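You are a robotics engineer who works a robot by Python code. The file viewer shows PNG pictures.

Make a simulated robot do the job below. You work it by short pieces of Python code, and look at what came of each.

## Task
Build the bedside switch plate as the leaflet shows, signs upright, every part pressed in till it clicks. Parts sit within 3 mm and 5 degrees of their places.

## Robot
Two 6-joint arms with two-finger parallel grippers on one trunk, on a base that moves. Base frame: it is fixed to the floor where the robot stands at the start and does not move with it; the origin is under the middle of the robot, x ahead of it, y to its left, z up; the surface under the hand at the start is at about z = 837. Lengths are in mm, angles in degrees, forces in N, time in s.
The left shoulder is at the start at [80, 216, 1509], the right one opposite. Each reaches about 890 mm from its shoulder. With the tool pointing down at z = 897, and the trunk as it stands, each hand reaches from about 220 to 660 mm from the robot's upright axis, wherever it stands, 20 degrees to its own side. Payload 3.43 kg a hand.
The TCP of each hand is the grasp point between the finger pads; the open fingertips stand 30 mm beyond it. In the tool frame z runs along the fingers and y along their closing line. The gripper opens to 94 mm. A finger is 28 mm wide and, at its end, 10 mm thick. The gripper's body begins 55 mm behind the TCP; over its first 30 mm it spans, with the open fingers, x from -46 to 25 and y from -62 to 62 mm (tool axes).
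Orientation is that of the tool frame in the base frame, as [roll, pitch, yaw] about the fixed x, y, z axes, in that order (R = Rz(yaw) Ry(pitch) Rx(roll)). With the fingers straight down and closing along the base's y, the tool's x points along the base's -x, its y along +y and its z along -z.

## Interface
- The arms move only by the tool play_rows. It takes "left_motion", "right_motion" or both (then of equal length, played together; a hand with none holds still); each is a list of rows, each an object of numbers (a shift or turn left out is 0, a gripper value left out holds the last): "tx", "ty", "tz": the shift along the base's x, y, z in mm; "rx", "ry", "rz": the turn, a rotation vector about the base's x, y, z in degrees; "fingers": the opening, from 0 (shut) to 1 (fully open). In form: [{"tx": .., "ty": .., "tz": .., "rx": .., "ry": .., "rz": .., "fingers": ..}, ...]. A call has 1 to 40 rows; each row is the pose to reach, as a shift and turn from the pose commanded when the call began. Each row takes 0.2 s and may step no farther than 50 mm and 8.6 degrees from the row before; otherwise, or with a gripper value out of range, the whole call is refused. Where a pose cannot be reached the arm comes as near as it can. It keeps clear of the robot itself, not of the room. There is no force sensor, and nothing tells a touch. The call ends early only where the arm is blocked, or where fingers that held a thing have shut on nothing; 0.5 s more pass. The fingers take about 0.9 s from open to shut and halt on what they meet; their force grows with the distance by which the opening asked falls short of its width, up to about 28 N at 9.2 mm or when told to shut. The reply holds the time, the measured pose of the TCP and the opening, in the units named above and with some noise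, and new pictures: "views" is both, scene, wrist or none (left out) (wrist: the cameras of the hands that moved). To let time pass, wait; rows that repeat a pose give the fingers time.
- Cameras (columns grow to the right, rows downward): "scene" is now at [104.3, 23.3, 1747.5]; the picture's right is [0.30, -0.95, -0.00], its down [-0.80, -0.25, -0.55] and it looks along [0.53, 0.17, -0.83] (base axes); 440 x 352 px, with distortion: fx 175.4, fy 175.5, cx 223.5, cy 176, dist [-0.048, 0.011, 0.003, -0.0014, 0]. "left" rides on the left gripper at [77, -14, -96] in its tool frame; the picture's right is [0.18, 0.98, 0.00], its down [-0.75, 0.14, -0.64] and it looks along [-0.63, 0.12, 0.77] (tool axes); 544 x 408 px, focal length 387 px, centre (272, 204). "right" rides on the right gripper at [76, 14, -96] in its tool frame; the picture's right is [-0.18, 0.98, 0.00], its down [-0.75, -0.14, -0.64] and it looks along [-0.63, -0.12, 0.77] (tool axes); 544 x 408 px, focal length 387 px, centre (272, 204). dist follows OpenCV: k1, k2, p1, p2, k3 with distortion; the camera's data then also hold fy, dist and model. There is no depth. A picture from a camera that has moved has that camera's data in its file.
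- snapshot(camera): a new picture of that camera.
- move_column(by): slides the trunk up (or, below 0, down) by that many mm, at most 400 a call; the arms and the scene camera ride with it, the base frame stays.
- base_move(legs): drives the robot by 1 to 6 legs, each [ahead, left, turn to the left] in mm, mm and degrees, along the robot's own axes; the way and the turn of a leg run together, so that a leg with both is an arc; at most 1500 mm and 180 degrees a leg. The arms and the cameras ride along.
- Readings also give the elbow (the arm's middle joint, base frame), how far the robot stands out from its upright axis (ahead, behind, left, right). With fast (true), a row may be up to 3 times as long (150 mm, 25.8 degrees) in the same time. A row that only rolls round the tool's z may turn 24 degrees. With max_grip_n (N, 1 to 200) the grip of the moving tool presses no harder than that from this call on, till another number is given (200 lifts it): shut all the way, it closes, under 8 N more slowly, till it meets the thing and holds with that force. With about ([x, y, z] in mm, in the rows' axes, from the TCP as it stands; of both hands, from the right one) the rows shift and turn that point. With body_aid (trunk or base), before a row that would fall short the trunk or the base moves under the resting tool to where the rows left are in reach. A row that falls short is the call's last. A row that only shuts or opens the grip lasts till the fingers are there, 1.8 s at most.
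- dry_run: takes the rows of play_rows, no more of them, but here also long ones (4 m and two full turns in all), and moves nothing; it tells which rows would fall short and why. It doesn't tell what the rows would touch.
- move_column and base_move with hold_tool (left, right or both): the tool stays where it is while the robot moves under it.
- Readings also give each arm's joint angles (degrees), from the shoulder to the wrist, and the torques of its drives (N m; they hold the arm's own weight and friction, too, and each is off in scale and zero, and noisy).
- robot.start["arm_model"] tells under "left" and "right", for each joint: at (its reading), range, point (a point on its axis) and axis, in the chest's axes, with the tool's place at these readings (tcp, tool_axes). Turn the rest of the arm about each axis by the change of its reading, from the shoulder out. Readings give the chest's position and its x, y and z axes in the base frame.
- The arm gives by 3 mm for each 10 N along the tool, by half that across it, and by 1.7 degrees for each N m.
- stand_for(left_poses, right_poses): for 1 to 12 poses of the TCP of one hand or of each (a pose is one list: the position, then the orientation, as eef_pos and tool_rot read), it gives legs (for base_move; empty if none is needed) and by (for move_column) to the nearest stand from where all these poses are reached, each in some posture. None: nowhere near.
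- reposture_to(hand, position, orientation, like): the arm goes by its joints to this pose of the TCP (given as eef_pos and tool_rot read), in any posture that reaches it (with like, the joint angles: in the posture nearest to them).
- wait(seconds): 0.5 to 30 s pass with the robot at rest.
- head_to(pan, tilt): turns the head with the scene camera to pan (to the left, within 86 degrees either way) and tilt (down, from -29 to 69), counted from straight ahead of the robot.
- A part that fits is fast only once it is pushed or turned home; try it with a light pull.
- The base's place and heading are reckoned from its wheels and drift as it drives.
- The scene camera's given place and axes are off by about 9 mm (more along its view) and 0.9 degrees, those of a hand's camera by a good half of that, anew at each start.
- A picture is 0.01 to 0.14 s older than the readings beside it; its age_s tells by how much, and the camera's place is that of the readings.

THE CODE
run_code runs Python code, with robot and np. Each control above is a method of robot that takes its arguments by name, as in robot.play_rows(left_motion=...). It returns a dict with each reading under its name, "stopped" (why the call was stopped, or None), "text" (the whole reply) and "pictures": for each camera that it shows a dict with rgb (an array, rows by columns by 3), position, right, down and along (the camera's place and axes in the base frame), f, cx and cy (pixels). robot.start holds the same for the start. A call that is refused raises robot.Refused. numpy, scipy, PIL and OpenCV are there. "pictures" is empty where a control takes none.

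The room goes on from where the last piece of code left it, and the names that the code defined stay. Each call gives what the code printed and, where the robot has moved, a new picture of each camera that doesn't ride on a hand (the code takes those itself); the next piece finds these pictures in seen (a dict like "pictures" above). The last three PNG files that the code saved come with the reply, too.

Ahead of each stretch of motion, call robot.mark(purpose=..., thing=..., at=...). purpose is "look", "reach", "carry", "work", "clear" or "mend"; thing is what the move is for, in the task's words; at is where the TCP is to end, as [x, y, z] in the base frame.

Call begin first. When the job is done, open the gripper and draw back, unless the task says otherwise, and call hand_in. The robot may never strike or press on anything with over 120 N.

Request:
begin()

```text
The code runs in /workdir/runs/start0.
time: 0.0
left_eef_pos: [382.7, 257.1, 999.6]
left_tool_rot: [-180.0, 0.0, 180.0]
left_finger_gap: 94.0
left_joint angles: [7.7, -7.2, 0.0, 114.8, 0.0, -107.6, -7.8]
left_joint torques: [-0.05, 5.58, 0.08, 6.31, -0.03, -0.03, 0.02]
left_elbow: [72.2, 214.0, 1145.8]
right_eef_pos: [600.6, -214.4, 1103.0]
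right_tool_rot: [179.9, 0.1, -180.0]
right_finger_gap: 94.2
right_joint angles: [-0.2, 30.4, 0.0, 83.3, 0.0, -113.7, 0.2]
right_joint torques: [0.21, 15.01, 0.89, 5.66, 0.05, 0.14, 0.3]
right_elbow: [296.2, -212.2, 1213.9]
trunk travel left (down, up): [-840.0, 0.0]
robot x, y, heading: [3.1, 0.5, -0.1]
stands out: [647.0, 332.0, 319.0, 304.0]
chest position: [0.3, -0.5, 1508.4]
chest axes: [[1.0, 0.0, -0.0002], [0.0, 1.0, 0.0], [0.0002, 0.0, 1.0]]
head pan, tilt: [17.5, 56.6]
at 0 s; pictures: scene
```

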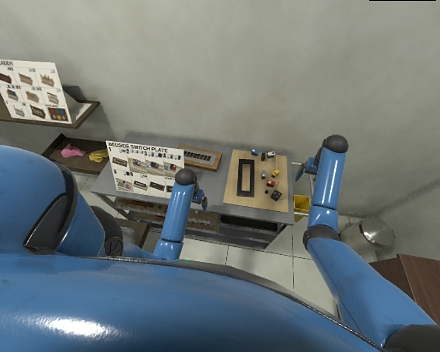

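```python
from PIL import Image
import cv2
print(robot.start.keys())
print(robot.start['arm_model'])
def save(p,name,s=1,crop=None):
    im=Image.fromarray(np.asarray(p['rgb']).astype('uint8'))
    if crop: im=im.crop(crop)
    if s!=1: im=im.resize((int(im.width*s),int(im.height*s)),Image.LANCZOS)
    im.save(name)
S=robot.snapshot(camera='scene'); print(S.keys())
s0=S['pictures']['scene']; print({k:v for k,v in s0.items() if k!='rgb'})
save(s0,'s.png',5,(90,120,330,260))
l0=robot.snapshot(camera='left')['pictures']['left']; save(l0,'l.png',2)
r0=robot.snapshot(camera='right')['pictures']['right']; save(r0,'r.png',2)
print({k:v for k,v in l0.items() if k!='rgb'})
print({k:v for k,v in r0.items() if k!='rgb'})
```

```text
dict_keys(['stopped', 'text', 'time', 'left_eef_pos', 'left_tool_rot', 'left_finger_gap', 'left_joint angles', 'left_joint torques', 'left_elbow', 'right_eef_pos', 'right_tool_rot', 'right_finger_gap', 'right_joint angles', 'right_joint torques', 'right_elbow', 'trunk travel left (down, up)', 'robot x, y, heading', 'stands out', 'chest position', 'chest axes', 'head pan, tilt', 'pictures', 'arm_model'])
{'left': {'at': [7.75, -7.2, 0.0, 114.78, -0.02, -107.56, -7.77], 'range': [[-107.0, 107.0], [-66.0, 124.0], [0.0, 0.0], [2.0, 147.0], [-164.0, 164.0], [-115.0, 115.0], [-172.0, 172.0]], 'point': [[79.6, 215.6, 102.1], [79.7, 215.6, 0.2], [66.2, 213.8, -107.6], [71.1, 214.4, -364.0], [178.2, 229.0, -368.6], [382.2, 256.8, -303.3], [382.2, 256.8, -373.3]], 'axis': [[-0.0002, 0.0, 1.0], [0.1348, -0.9909, 0.0], [0.0, 0.0, 0.0], [0.1348, -0.9909, 0.0], [-0.9445, -0.1285, -0.3023], [0.1349, -0.9909, -0.0002], [-0.0005, -0.0003, 1.0]], 'slides': [False, False, False, False, False, False, False], 'tcp': [382.3, 256.8, -508.3], 'tool_axes': [[-1.0, 0.0003, -0.0005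], [0.0003, 1.0, 0.0003], [0.0005, 0.0003, -1.0]]}, 'right': {'at': [-0.16, 30.38, 0.0, 83.31, -0.01, -113.7, 0.16], 'range': [[-107.0, 107.0], [-66.0, 124.0], [0.0, 0.0], [2.0, 147.0], [-164.0, 164.0], [-115.0, 115.0], [-172.0, 172.0]], 'point': [[79.6, -215.6, 102.1], [79.7, -215.6, 0.2], [134.7, -215.5, -93.6], [295.0, -215.0, -293.7], [402.9, -214.8, -286.7], [600.6, -214.2, -199.9], [600.6, -214.2, -269.9]], 'axis': [[0.0002, 0.0, -1.0], [0.0028, -1.0, 0.0], [0.0, 0.0, 0.0], [0.0028, -1.0, 0.0], [0.9156, 0.0025, 0.4021], [0.0027, -1.0, 0.0001], [0.0002, -0.0001, -1.0]], 'slides': [False, False, False, False, False, False, False], 'tcp': [600.6, -214.2, -404.9], 'tool_axes': [[-1.0, 0.0001, -0.0002], [0.0001, 1.0, -0.0001], [0.0002, -0.0001, -1.0]]}}
dict_keys(['stopped', 'text', 'taken', 'pictures'])
{'position': array([ 104.3,   23.3, 1747.5]), 'right': array([ 3.005e-01, -9.538e-01, -1.000e-04]), 'down': array([-0.7962, -0.2508, -0.5506]), 'along': array([ 0.5251,  0.1655, -0.8348]), 'f': 175.4, 'cx': 223.5, 'cy': 176.0, 'fy': 175.5, 'dist': array([-0.048 ,  0.011 ,  0.003 , -0.0014,  0.    ]), 'model': 'radial', 'age_s': 0.042}
{'position': array([ 305.3,  242.6, 1096.4]), 'right': array([-1.832e-01,  9.831e-01, -7.000e-04]), 'down': array([0.7534, 0.141 , 0.6423]), 'along': array([ 0.6315,  0.1172, -0.7664]), 'f': 387.1, 'cx': 272.0, 'cy': 204.0, 'age_s': 0.034}
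{'position': array([ 525.1, -200.1, 1199. ]), 'right': array([ 1.829e-01,  9.831e-01, -5.000e-04]), 'down': array([ 0.7536, -0.1399,  0.6423]), 'along': array([ 0.6314, -0.1178, -0.7665]), 'f': 387.1, 'cx': 272.0, 'cy': 204.0, 'age_s': 0.019}
at 0 s; pictures: s.png, l.png, r.png
```

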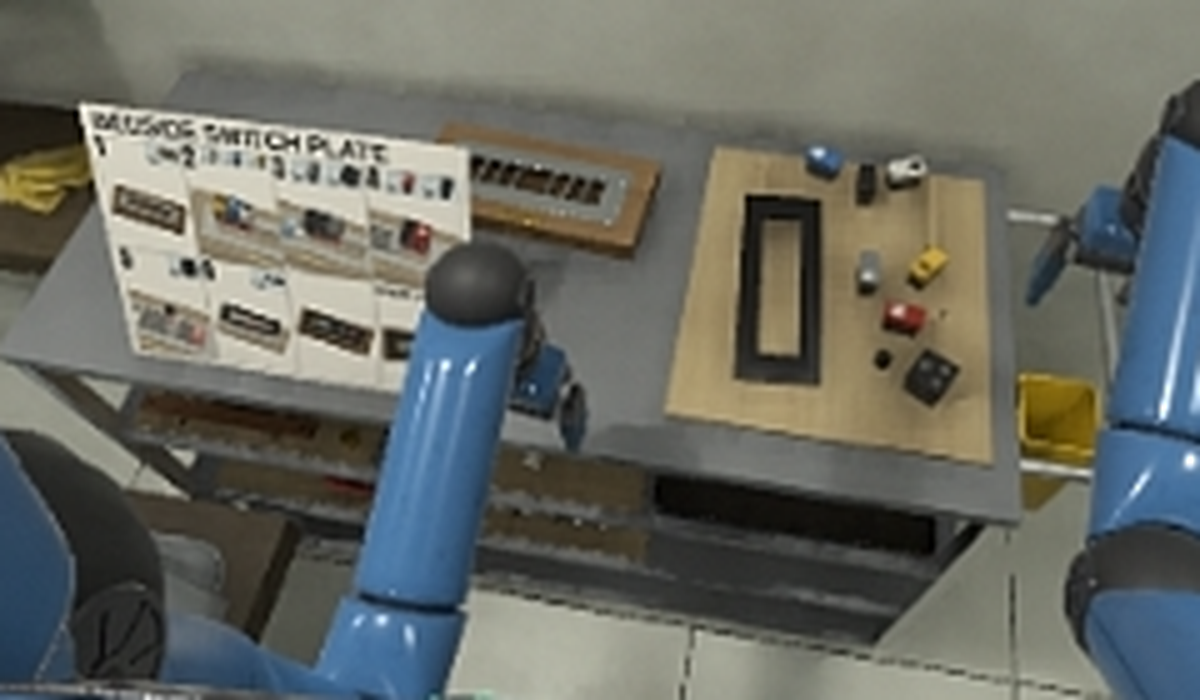

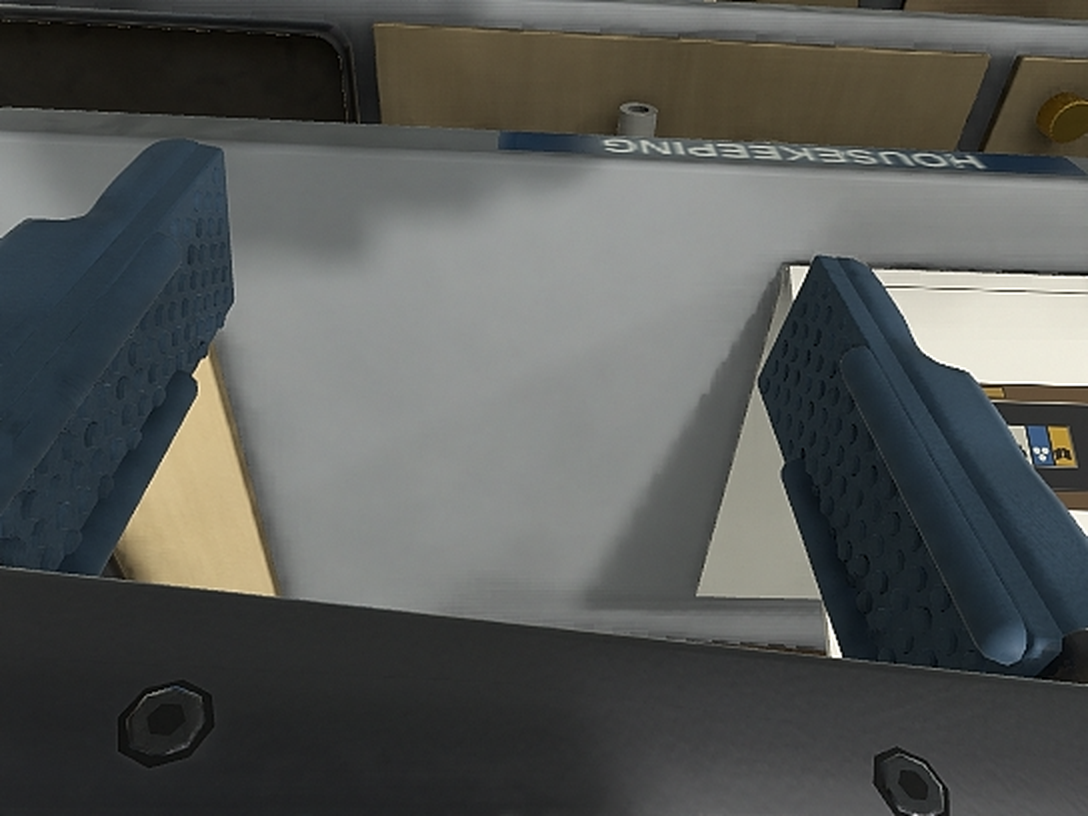

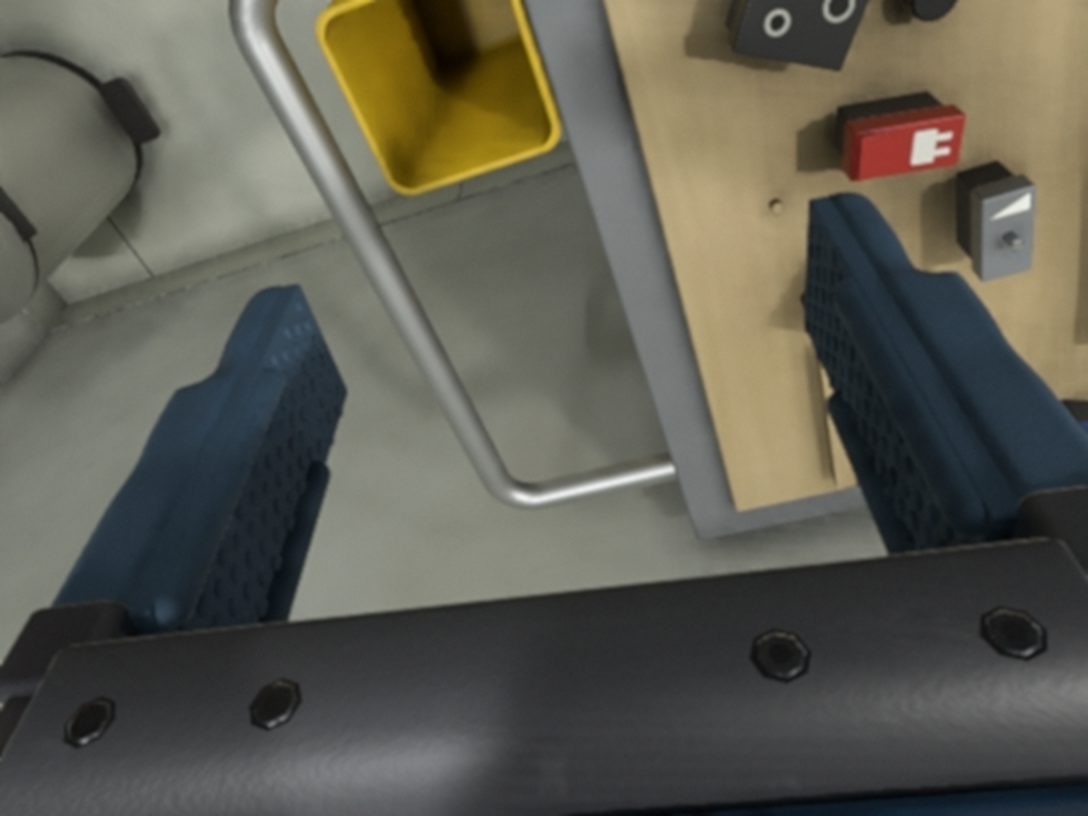

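```python
from scipy.spatial.transform import Rotation as Rot
np.set_printoptions(precision=2,suppress=True,linewidth=150)
def ray(p,u,v):
    if 'dist' in p and p['dist'] is not None:
        K=np.array([[p['f'],0,p['cx']],[0,p.get('fy',p['f']),p['cy']],[0,0,1.]])
        x,y=cv2.undistortPoints(np.array([[[u,v]]],float),K,np.array(p['dist'],float))[0,0]
    else:
        x=(u-p['cx'])/p['f']; y=(v-p['cy'])/p['f']
    d=np.array(p['right'])*x+np.array(p['down'])*y+np.array(p['along'])
    return d/np.linalg.norm(d)
def onz(p,u,v,z):
    d=ray(p,u,v); o=np.array(p['position']); return o+d*(z-o[2])/d[2]
def proj(p,X):
    X=np.atleast_2d(X)-np.array(p['position'])
    x=X@p['right']/(X@p['along']); y=X@p['down']/(X@p['along'])
    if 'dist' in p:
        k1,k2,p1,p2,k3=p['dist']; r2=x*x+y*y; f=1+k1*r2+k2*r2**2+k3*r2**3
        x,y=x*f+2*p1*x*y+p2*(r2+2*x*x), y*f+p1*(r2+2*y*y)+2*p2*x*y
    return np.c_[p['f']*x+p['cx'],p.get('fy',p['f'])*y+p['cy']]
def sc(u,v,z=837): return onz(s0,90+u/5,120+v/5,z)
for n,(u,v,z) in dict(leafBL=(135,355,837),leafBR=(470,397,837),tabNL=(0,355,837),tabNR=(1018,520,837),tabFR=(1005,160,837),tabFL=(185,70,837),jigNR=(635,255,837),jigFR=(660,160,855),jigFL=(445,123,855),frameFL=(745,195,845),frameNR=(820,383,845),blue=(825,158,860),black=(866,180,860),white=(905,168,860),grey=(868,270,860),yel=(930,265,860),red=(905,315,860),sock=(932,375,860),knob=(884,358,850)).items(): print(n,sc(u,v,z))
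for z in (950,1000,1030,1060): print(z,sc(80,103,z),sc(470,148,z))
print(robot.start['text'])
```

```text
leafBL [385.1  778.33 837.  ]
leafBR [456.33 371.32 837.  ]
tabNL [334.8  938.02 837.  ]
tabNR [ 498.45 -243.52  837.  ]
tabFR [1007.37 -181.54  837.  ]
tabFL [ 821.85 1011.2   837.  ]
jigNR [700.84 254.51 837.  ]
jigFR [846.71 267.79 855.  ]
jigFL [822.46 573.79 855.  ]
frameFL [830.82 145.04 845.  ]
frameNR [589.86  -6.99 845.  ]
blue [912.93  56.7  860.  ]
black [891.79  -2.77 860.  ]
white [928.42 -48.91 860.  ]
grey [750.58 -30.72 860.  ]
yel [ 781.26 -102.78  860.  ]
red [700.08 -84.38 860.  ]
sock [ 629.96 -126.48  860.  ]
knob [641.2  -71.32 850.  ]
950 [641.17 985.81 950.  ] [717.24 467.87 950.  ]
1000 [ 607.51  925.46 1000.  ] [ 678.82  439.99 1000.  ]
1030 [ 587.32  889.26 1030.  ] [ 655.76  423.27 1030.  ]
1060 [ 567.12  853.05 1060.  ] [ 632.7   406.55 1060.  ]
time: 0.0
left_eef_pos: [382.7, 257.1, 999.6]
left_tool_rot: [-180.0, 0.0, 180.0]
left_finger_gap: 94.0
left_joint angles: [7.7, -7.2, 0.0, 114.8, 0.0, -107.6, -7.8]
left_joint torques: [-0.05, 5.58, 0.08, 6.31, -0.03, -0.03, 0.02]
left_elbow: [72.2, 214.0, 1145.8]
right_eef_pos: [600.6, -214.4, 1103.0]
right_tool_rot: [179.9, 0.1, -180.0]
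right_finger_gap: 94.2
right_joint angles: [-0.2, 30.4, 0.0, 83.3, 0.0, -113.7, 0.2]
right_joint torques: [0.21, 15.01, 0.89, 5.66, 0.05, 0.14, 0.3]
right_elbow: [296.2, -212.2, 1213.9]
trunk travel left (down, up): [-840.0, 0.0]
robot x, y, heading: [3.1, 0.5, -0.1]
stands out: [647.0, 332.0, 319.0, 304.0]
chest position: [0.3, -0.5, 1508.4]
chest axes: [[1.0, 0.0, -0.0002], [0.0, 1.0, 0.0], [0.0002, 0.0, 1.0]]
head pan, tilt: [17.5, 56.6]
at 0 s; pictures: none, as the robot has not moved
```

```python
print(onz(l0,785/2,263/2,840),onz(l0,1088/2,275/2,840),onz(l0,697/2,597/2,840), onz(l0,0,132/2,837),onz(l0,544,182/2,837))
def RPY(r): return Rot.from_euler('xyz',r,degrees=True)
last=robot.start
cmd={h:[np.array(last[h+'_eef_pos'],float),RPY(last[h+'_tool_rot'])] for h in('left','right')}
cmd['left'][1]=RPY([180,0,180]); cmd['right'][1]=RPY([180,0,180])
R0=RPY([180,0,180])
def Rz(a): return Rot.from_euler('z',a,degrees=True)
def Ry(a): return Rot.from_euler('y',a,degrees=True)
def Rx(a): return Rot.from_euler('x',a,degrees=True)
def ori(yaw=0,tilt=0): return Rz(yaw)*Ry(-tilt)*R0   # tilt>0: fingertips lean forward
CAM={'left':dict(p=np.array([77,-14,-96.])),'right':dict(p=np.array([76,14,-96.]))}
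for h,p in(('left',l0),('right',r0)):
    Rm=RPY(last[h+'_tool_rot'])
    for k in('right','down','along'): CAM[h][k]=Rm.inv().apply(p[k])
    print(Rm.inv().apply(p['position']-np.array(last[h+'_eef_pos'])))
def vcam(h,P,R):
    c=CAM[h]; return dict(position=P+R.apply(c['p']),right=R.apply(c['right']),down=R.apply(c['down']),along=R.apply(c['along']),f=387.1,cx=272,cy=204)
def mkrows(h,wps,step=40,astep=7.5,ease=True,nmin=1):
    """wps: list of (P,R,fingers or None); smooth path through them"""
    P0,Q0=cmd[h]
    pts=[(P0,Q0,None)]+[(np.array(w[0],float),w[1],w[2] if len(w)>2 else None) for w in wps]
    L=[max(np.linalg.norm(b[0]-a[0])/step,np.degrees((b[1]*a[1].inv()).magnitude())/astep,1e-3) for a,b in zip(pts[:-1],pts[1:])]
    rows=[]
    for i,(a,b) in enumerate(zip(pts[:-1],pts[1:])):
        n=max(nmin,int(np.ceil(L[i])))
        rv=(b[1]*a[1].inv()).as_rotvec()
        for k in range(1,n+1):
            t=k/n; P=a[0]+(b[0]-a[0])*t; Q=Rot.from_rotvec(rv*t)*a[1]
            d=P-P0; r=np.degrees((Q*Q0.inv()).as_rotvec())
            row=dict(tx=float(d[0]),ty=float(d[1]),tz=float(d[2]),rx=float(r[0]),ry=float(r[1]),rz=float(r[2]))
            if b[2] is not None: row['fingers']=float(b[2])
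            rows.append(row)
    return rows
def status(h,r=None):
    r=r or last
    print(h,'t',r['time'],'pos',r[h+'_eef_pos'],'rot',r[h+'_tool_rot'],'gap',r[h+'_finger_gap'],'stopped',r['stopped'],'\n  q',r[h+'_joint angles'],'tq',r[h+'_joint torques'],'elbow',r[h+'_elbow'],'chest',r['chest position'],'err',np.array(r[h+'_eef_pos'])-cmd[h][0])
def go(h,wps,step=40,astep=7.5,nmin=1,quiet=False,**kw):
    global last
    rows=mkrows(h,wps,step,astep,nmin=nmin)
    r=robot.play_rows(**{h+'_motion':rows},**kw); last=r
    if r['stopped']: cmd[h]=[np.array(r[h+'_eef_pos'],float),RPY(r[h+'_tool_rot'])]; print(r['text'])
    else: cmd[h]=[np.array(wps[-1][0],float),wps[-1][1]]
    if not quiet: status(h,r)
    return r
def dry(h,wps,**k):
    r=robot.dry_run(**{h+'_motion':mkrows(h,wps,**k)}); print(r['text']); return r
pics={}
def snap(h,name,s=2):
    p=robot.snapshot(camera=h)['pictures'][h]; pics[name]=p
    if h!='scene': p['cmd']=(cmd[h][0].copy(),cmd[h][1]); p['hand']=h
    im=Image.fromarray(np.asarray(p['rgb']).astype('uint8'))
    if h!='scene': im=im.rotate(180)
    im.resize((im.width*s,im.height*s),Image.LANCZOS).save(name+'.png')
    return p
leaf=np.array([[395,790,850],[456,360,850],[633,407,1060],[567,853,1060]])
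for P,Rr in [([400,470,1090],ori(0,20)),([380,480,1110],ori(0,20)),([370,700,1110],ori(0,20))]:
    print(proj(vcam('left',np.array(P),Rr),leaf))
    dry('left',[(P,Rr)])
```

```text
[430.58 357.32 840.  ] [414.42 471.68 840.  ] [632.97 388.06 840.  ] [433.49  79.94 837.  ] [382.18 451.02 837.  ]
[ 77.4 -14.5 -96.8]
[ 75.33  14.47 -96.11]
[[731.9  -26.66]
 [129.74 -67.85]
 [154.59 294.51]
 [686.01 332.  ]]
every row is in reach
[[677.27 -18.21]
 [126.66 -55.94]
 [150.14 278.29]
 [642.3  312.82]]
every row is in reach
[[ 407.44  -66.83]
 [-174.36 -106.51]
 [-104.45  252.28]
 [ 409.8   288.25]]
every row is in reach
at 0 s; pictures: scene
```

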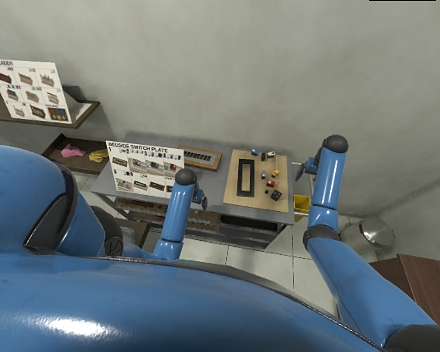

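```python
leaf=np.array([[370,785,840],[430,357,840],[636,388,1065],[575,816,1065]])
P=np.array([355,475,1125.]);Rr=ori(0,11)
print(proj(vcam('left',P,Rr),leaf))
robot.mark(purpose='look',thing='leaflet',at=list(P))
go('left',[([365,320,1085],ori(0,5)),(P,Rr)])
p=snap('left','leafA',3)
```

```text
[[615.31  17.6 ]
 [138.79 -10.63]
 [130.43 323.22]
 [583.1  345.86]]
left t 1.1 pos [372.0, 301.6, 1059.9] rot [180.0, 4.0, -179.9] gap 94.0 stopped None 
  q [17.3, -6.6, 0.0, 125.6, 1.3, -115.3, -16.7] tq [-0.48, 5.94, 0.07, 5.83, -0.11, 0.07, 0.06] elbow [72.3, 212.9, 1144.8] chest [0.6, -0.7, 1508.4] err [  17.  -173.4  -65.1]
at 1 s; pictures: scene, leafA.png
```

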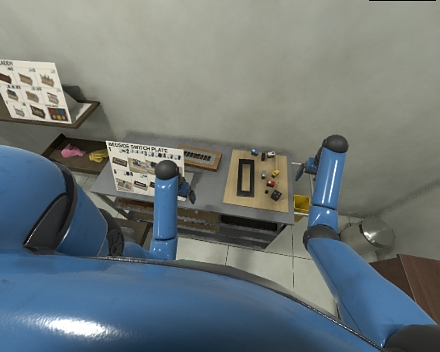

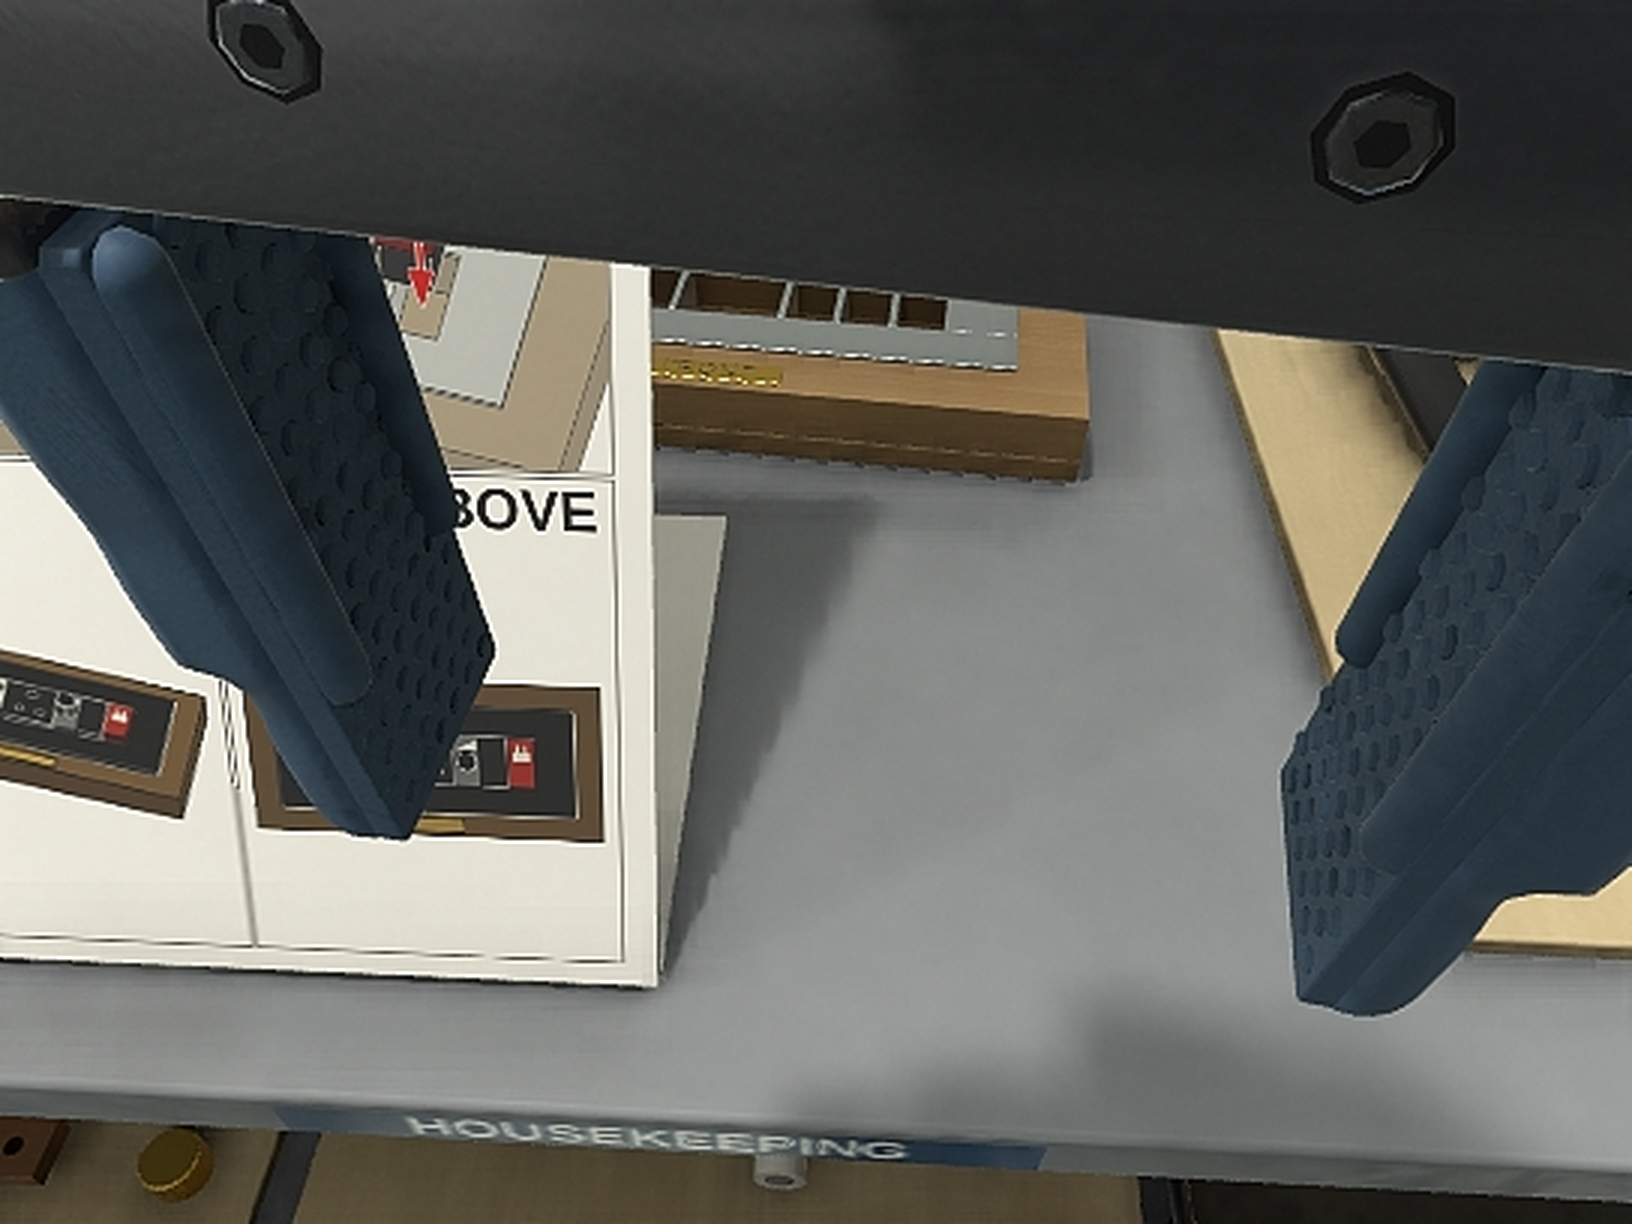

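```python
print(last['text']); print([k for k in last])
cmd['left']=[np.array(last['left_eef_pos'],float),RPY(last['left_tool_rot'])]
for P,t in (([345,475,1105.],19),([350,475,1110.],17)):
    P=np.array(P);Rr=ori(0,t)
    print(proj(vcam('left',P,Rr),leaf))
    r=dry('left',[(P,Rr)]); print(r)
```

```text
time: 1.1
left_eef_pos: [372.0, 301.6, 1059.9]
left_tool_rot: [180.0, 4.0, -179.9]
left_finger_gap: 94.0
left_joint angles: [17.3, -6.6, 0.0, 125.6, 1.3, -115.3, -16.7]
left_joint torques: [-0.48, 5.94, 0.07, 5.83, -0.11, 0.07, 0.06]
left_elbow: [72.3, 212.9, 1144.8]
left hand out of reach, approached as far as the arm can: row 3 (row 3: joint 5 at its end (1 is at the shoulder); short by 33.0 mm and 1.0 degrees)
right_eef_pos: [601.1, -214.6, 1102.5]
right_tool_rot: [179.9, 0.1, -180.0]
right_finger_gap: 94.2
right_joint angles: [-0.2, 30.4, 0.0, 83.2, 0.0, -113.6, 0.2]
right_joint torques: [0.27, 14.72, 0.98, 5.79, 0.02, 0.09, 0.34]
right_elbow: [296.2, -212.2, 1213.9]
left joints allow a turn about the tool's z of: [150.0, -180.0]
trunk travel left (down, up): [-840.0, 0.0]
robot x, y, heading: [3.1, 0.5, -0.1]
stands out: [648.0, 332.0, 364.0, 304.0]
chest position: [0.6, -0.7, 1508.4]
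chest axes: [[1.0, 0.0, -0.0005], [0.0, 1.0, 0.0001], [0.0005, -0.0001, 1.0]]
head pan, tilt: [17.5, 56.6]
['stopped', 'text', 'time', 'left_eef_pos', 'left_tool_rot', 'left_finger_gap', 'left_joint angles', 'left_joint torques', 'left_elbow', 'left hand out of reach, approached as far as the arm can', 'right_eef_pos', 'right_tool_rot', 'right_finger_gap', 'right_joint angles', 'right_joint torques', 'right_elbow', "left joints allow a turn about the tool's z of", 'trunk travel left (down, up)', 'robot x, y, heading', 'stands out', 'chest position', 'chest axes', 'head pan, tilt', 'pictures']
[[655.77  -3.97]
 [132.67 -40.09]
 [136.04 304.03]
 [575.71 334.69]]
every row is in reach
{'stopped': None, 'text': 'every row is in reach', 'every row is in reach': '', 'pictures': {}}
[[648.21  -1.76]
 [133.96 -35.95]
 [134.33 308.08]
 [579.83 336.94]]
every row is in reach
{'stopped': None, 'text': 'every row is in reach', 'every row is in reach': '', 'pictures': {}}
at 1 s; pictures: scene
```

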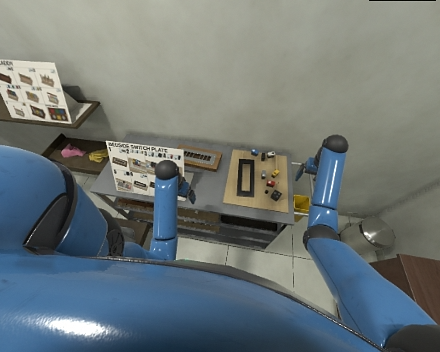

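```python
def go(h,wps,step=40,astep=7.5,nmin=1,quiet=False,check=True,**kw):
    global last
    rows=mkrows(h,wps,step,astep,nmin=nmin)
    if check:
        d=robot.dry_run(**{h+'_motion':rows})
        if 'every row is in reach' not in d['text']: raise RuntimeError(d['text'])
    r=robot.play_rows(**{h+'_motion':rows},**kw); last=r
    if r['stopped'] or 'out of reach' in r['text']:
        cmd[h]=[np.array(r[h+'_eef_pos'],float),RPY(r[h+'_tool_rot'])]; print(r['text'])
        raise RuntimeError('stopped')
    else: cmd[h]=[np.array(wps[-1][0],float),wps[-1][1]]
    if not quiet: status(h,r)
    return r
P=np.array([340,478,1130.]);Rr=ori(0,21)
print(proj(vcam('left',P,Rr),leaf))
robot.mark(purpose='look',thing='leaflet',at=list(P))
go('left',[(P,Rr)])
p=snap('left','leafB',3)
```

```text
[[644.96 -28.05]
 [136.38 -64.42]
 [141.65 270.79]
 [559.83 301.81]]
left t 2.7 pos [338.8, 479.9, 1128.3] rot [179.8, 21.0, -179.9] gap 94.0 stopped None 
  q [54.9, 2.5, 0.0, 126.6, 18.8, -115.3, -44.6] tq [-0.49, 7.37, -0.07, 5.89, 0.17, 0.37, 0.05] elbow [109.3, 260.4, 1151.2] chest [0.4, -0.6, 1508.4] err [-1.2  1.9 -1.7]
at 3 s; pictures: scene, leafB.png
```

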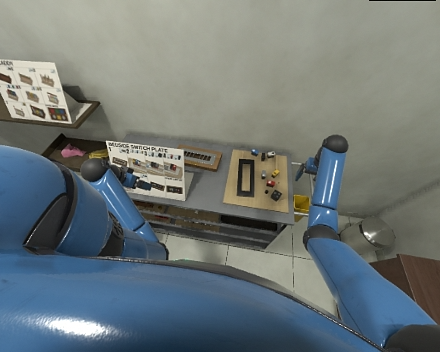

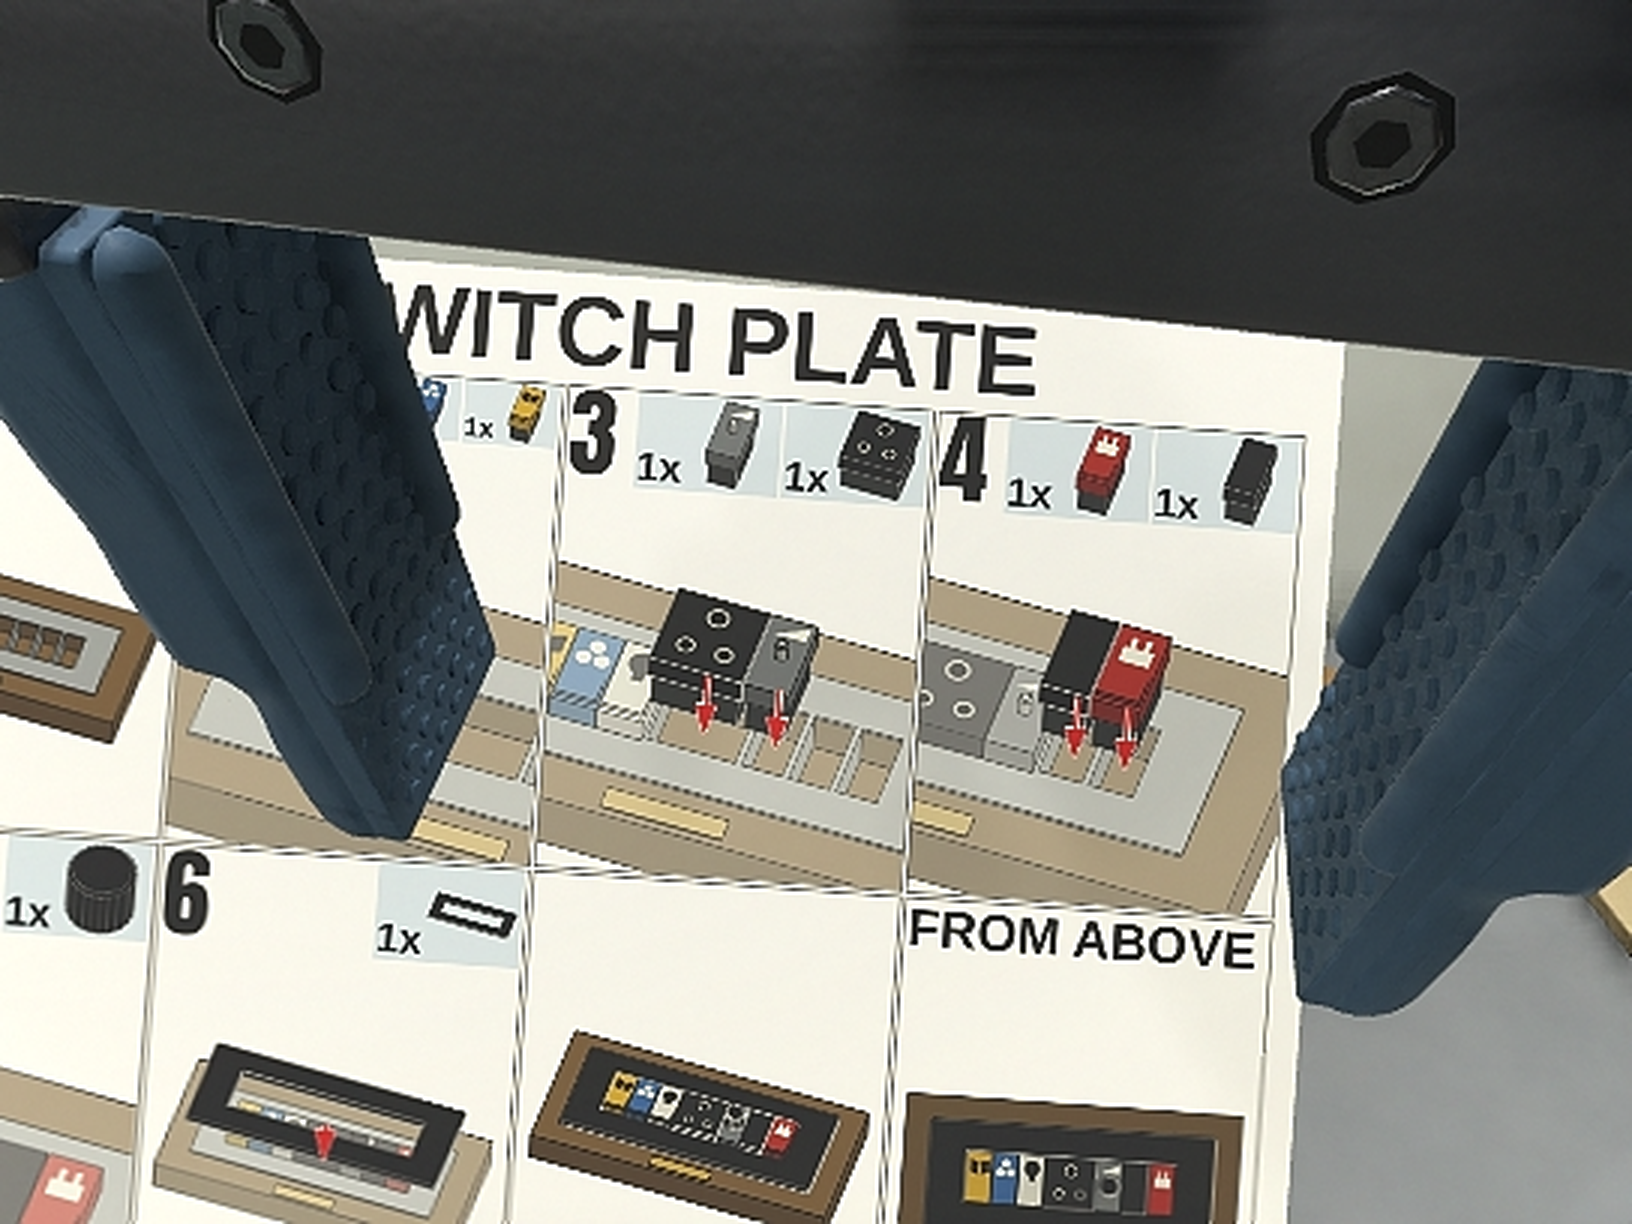

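```python
P=np.array([345,680,1095.]);Rr=ori(0,17)
print(proj(vcam('left',P,Rr),leaf))
robot.mark(purpose='look',thing='leaflet',at=list(P))
go('left',[(P,Rr)])
p=snap('left','leafC',3)
def crop(name,box,s,out='c.png'):
    p=pics[name]; im=Image.fromarray(np.asarray(p['rgb']).astype('uint8'))
    if 'hand' in p: im=im.rotate(180)
    im=im.crop(box); im.resize((im.width*s,im.height*s),Image.BICUBIC).save(out)
crop('leafB',(170,330,430,408),6)
```

```text
[[ 418.67  -39.17]
 [-144.75  -76.66]
 [-103.53  301.2 ]
 [ 377.86  332.4 ]]
left t 4.5 pos [343.3, 681.1, 1094.9] rot [179.9, 17.0, -180.0] gap 94.0 stopped None 
  q [66.3, 27.4, 0.0, 85.1, 16.0, -104.9, -61.1] tq [-0.19, 15.17, -0.08, 6.56, 0.17, 0.21, 0.07] elbow [162.5, 400.2, 1201.3] chest [0.1, -0.9, 1508.4] err [-1.7  1.1 -0.1]
at 5 s; pictures: scene, leafC.png, c.png
```

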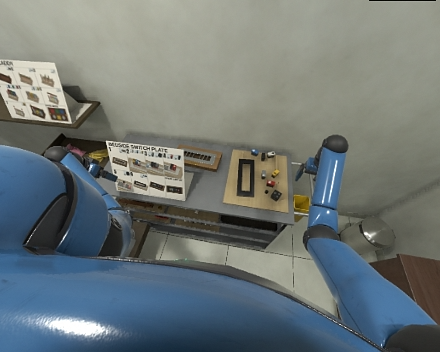

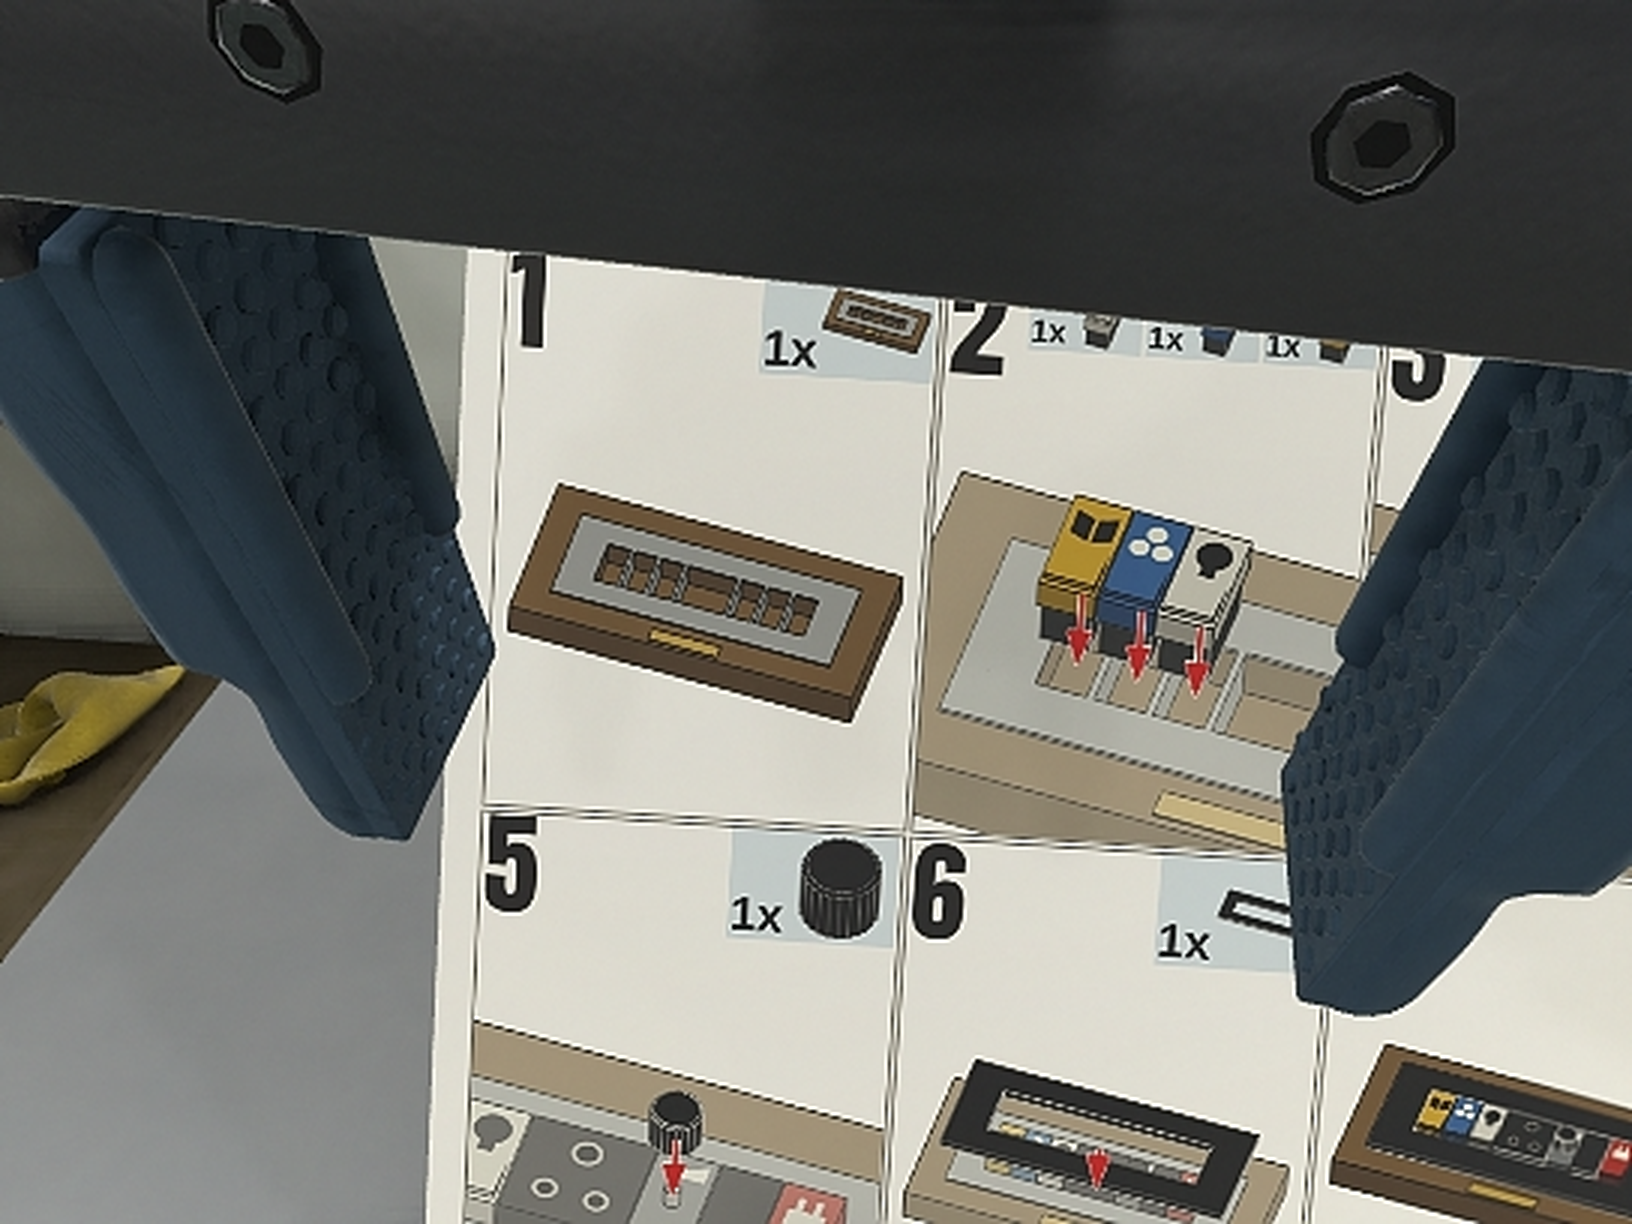

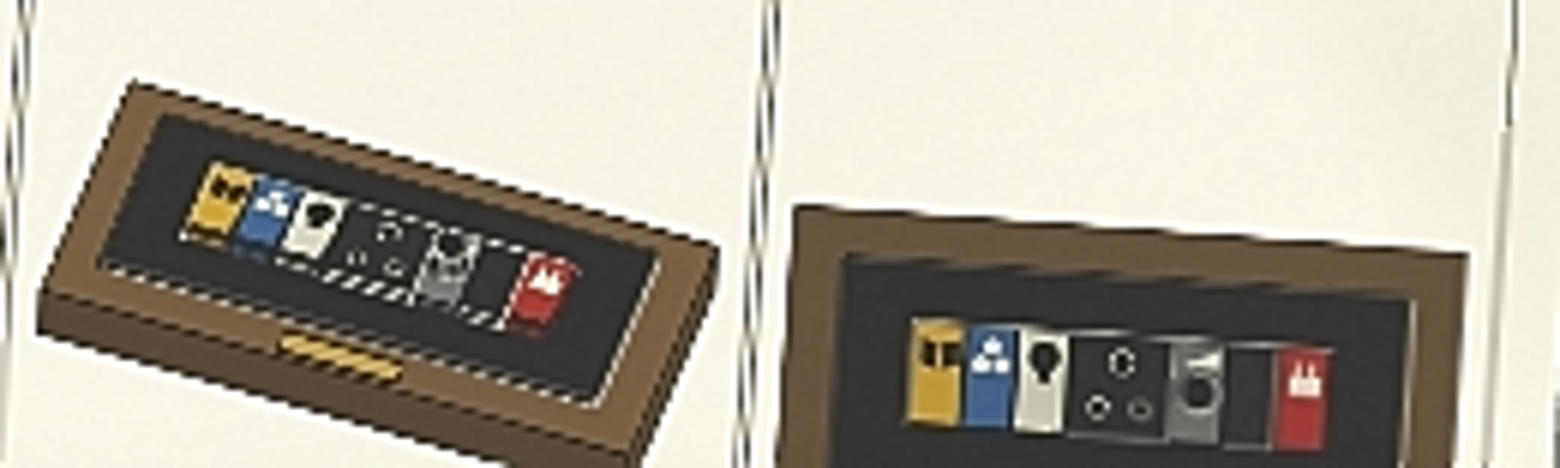

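```python
def tri(obs):
    A=np.zeros((3,3));b=np.zeros(3)
    for p,u,v in obs:
        d=ray(p,u,v);M=np.eye(3)-np.outer(d,d);A+=M;b+=M@p['position']
    X=np.linalg.solve(A,b)
    return X,[np.round(proj(p,X)[0]-[u,v],1).tolist() for p,u,v in obs]
def U(name,u,v,s=3,off=(0,0)):   # from rotated, scaled picture to raw pixel
    return (pics[name],544-(off[0]+u/s),408-(off[1]+v/s))
def SC(u,v): return (s0,90+u/5,120+v/5)
print('jig NR bottom',onz(*U('leafA',1078,482),837), tri([U('leafA',1078,482),SC(634,257)]))
print('jig NR top',tri([U('leafA',1088,420),SC(636,247)]))
for z in (860,865,870,875): print(z,onz(*U('leafA',1088,420),z),onz(*U('leafA',655,386),z),onz(*U('leafA',1018,370),z),onz(*U('leafA',944,329),z))
print('leaf BR',tri([U('leafA',657,987),(l0,790/2,265/2)]))
print('panel line right',tri([U('leafA',613,477),U('leafB',1272,920)]))
print('2/3 top',tri([U('leafB',533,868),U('leafC',1333,858)]), tri([U('leafB',325,1160),U('leafC',1097,1189)]))
print('red',tri([(r0,905/2,143/2),SC(907,316)]),'grey',tri([(r0,1008/2,232/2),SC(869,268)]))
for z in (870,880,890): print(z,onz(r0,848/2,137/2,z),onz(r0,860/2,180/2,z),onz(r0,958/2,164/2,z),onz(r0,964/2,112/2,z))
def pose(P,R): return list(map(float,P))+list(map(float,R.as_euler('xyz',degrees=True)))
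for h in('left','right'):
  for L in ([(905,-45,900)],[(745,490,900)],[(905,-45,900),(745,490,900)],[(905,-45,900),(620,-126,900),(745,490,900)]):
    r=robot.stand_for(**{h+'_poses':[pose(P,ori(90)) for P in L]}); print(h,L,r['text'])
```

```text
jig NR bottom [682.57 243.74 837.  ] (array([692.26, 248.57, 835.86]), [[3.7, 4.5], [0.7, 1.0]])
jig NR top (array([691.72, 247.08, 865.12]), [[1.8, 2.0], [0.3, 0.4]])
860 [695.2 244.  860. ] [682.1  426.56 860.  ] [725.6  274.98 860.  ] [751.37 310.25 860.  ]
865 [688.22 244.74 865.  ] [675.34 424.17 865.  ] [718.1  275.19 865.  ] [743.42 309.85 865.  ]
870 [681.24 245.48 870.  ] [668.58 421.78 870.  ] [710.59 275.4  870.  ] [735.48 309.46 870.  ]
875 [674.25 246.22 875.  ] [661.83 419.39 875.  ] [703.09 275.61 875.  ] [727.53 309.06 875.  ]
leaf BR (array([421.46, 351.01, 858.53]), [[-0.2, 0.6], [0.3, -0.6]])
panel line right (array([487.16, 370.64, 974.7 ]), [[0.2, -2.3], [-0.1, 2.1]])
2/3 top (array([461.51, 569.99, 970.39]), [[-0.1, 0.9], [-0.0, -1.1]]) (array([412.04, 613.65, 898.67]), [[0.0, 0.0], [-0.0, -0.0]])
red (array([665.73, -82.27, 904.33]), [[1.9, 4.1], [0.1, 0.6]]) grey (array([721.51, -29.82, 894.81]), [[1.7, 6.3], [-0.1, 1.0]])
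870 [670.91 -94.85 870.  ] [691.73 -88.35 870.  ] [692.01 -46.67 870.  ] [668.91 -47.68 870.  ]
880 [666.48 -98.05 880.  ] [686.67 -91.75 880.  ] [686.94 -51.33 880.  ] [664.54 -52.31 880.  ]
890 [ 662.04 -101.25  890.  ] [681.6  -95.15 890.  ] [681.86 -55.99 890.  ] [660.17 -56.94 890.  ]
left [(905, -45, 900)] legs: [[150.0, -150.0, 0.0], [0.0, 0.0, -30.0]]
by: -200.0
left [(745, 490, 900)] legs: [[75.0, 225.0, 0.0], [0.0, 0.0, -30.0]]
by: -200.0
left [(905, -45, 900), (745, 490, 900)] legs: [[75.0, 0.0, 0.0], [0.0, 0.0, -60.0]]
by: -300.0
left [(905, -45, 900), (620, -126, 900), (745, 490, 900)] legs: None
by: None
right [(905, -45, 900)] legs: [[150.0, -150.0, 0.0], [0.0, 0.0, 90.0]]
by: -200.0
right [(745, 490, 900)] legs: [[75.0, 300.0, 0.0], [0.0, 0.0, 60.0]]
by: -200.0
right [(905, -45, 900), (745, 490, 900)] legs: [[75.0, 75.0, 0.0], [0.0, 0.0, 60.0]]
by: -300.0
right [(905, -45, 900), (620, -126, 900), (745, 490, 900)] legs: None
by: None
at 5 s; pictures: scene
```

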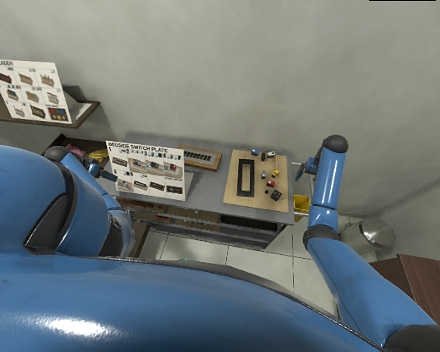

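```python
robot.mark(purpose='clear',thing='leaflet',at=[330,330,1000])
go('left',[([325,500,1040],ori(-45,8)),([330,330,1000],ori(-100,0))],astep=8)
p=snap('left','floor',2)
robot.mark(purpose='look',thing='room for the base beside the trolley',at=[330,330,1000])
r=robot.head_to(pan=-40,tilt=58); last=r
s1=r['pictures']['scene']; save(s1,'s.png',3)
```

```text
left t 7.6 pos [330.1, 332.6, 996.9] rot [-179.9, -0.1, 79.8] gap 94.0 stopped None 
  q [25.1, -11.9, 0.0, 118.7, -0.1, -106.8, -125.3] tq [0.36, 4.34, -0.16, 6.55, 0.01, -0.09, 0.03] elbow [46.3, 197.6, 1148.1] chest [0.1, -0.9, 1508.4] err [ 0.1  2.6 -3.1]
at 9 s; pictures: scene, floor.png, s.png
```

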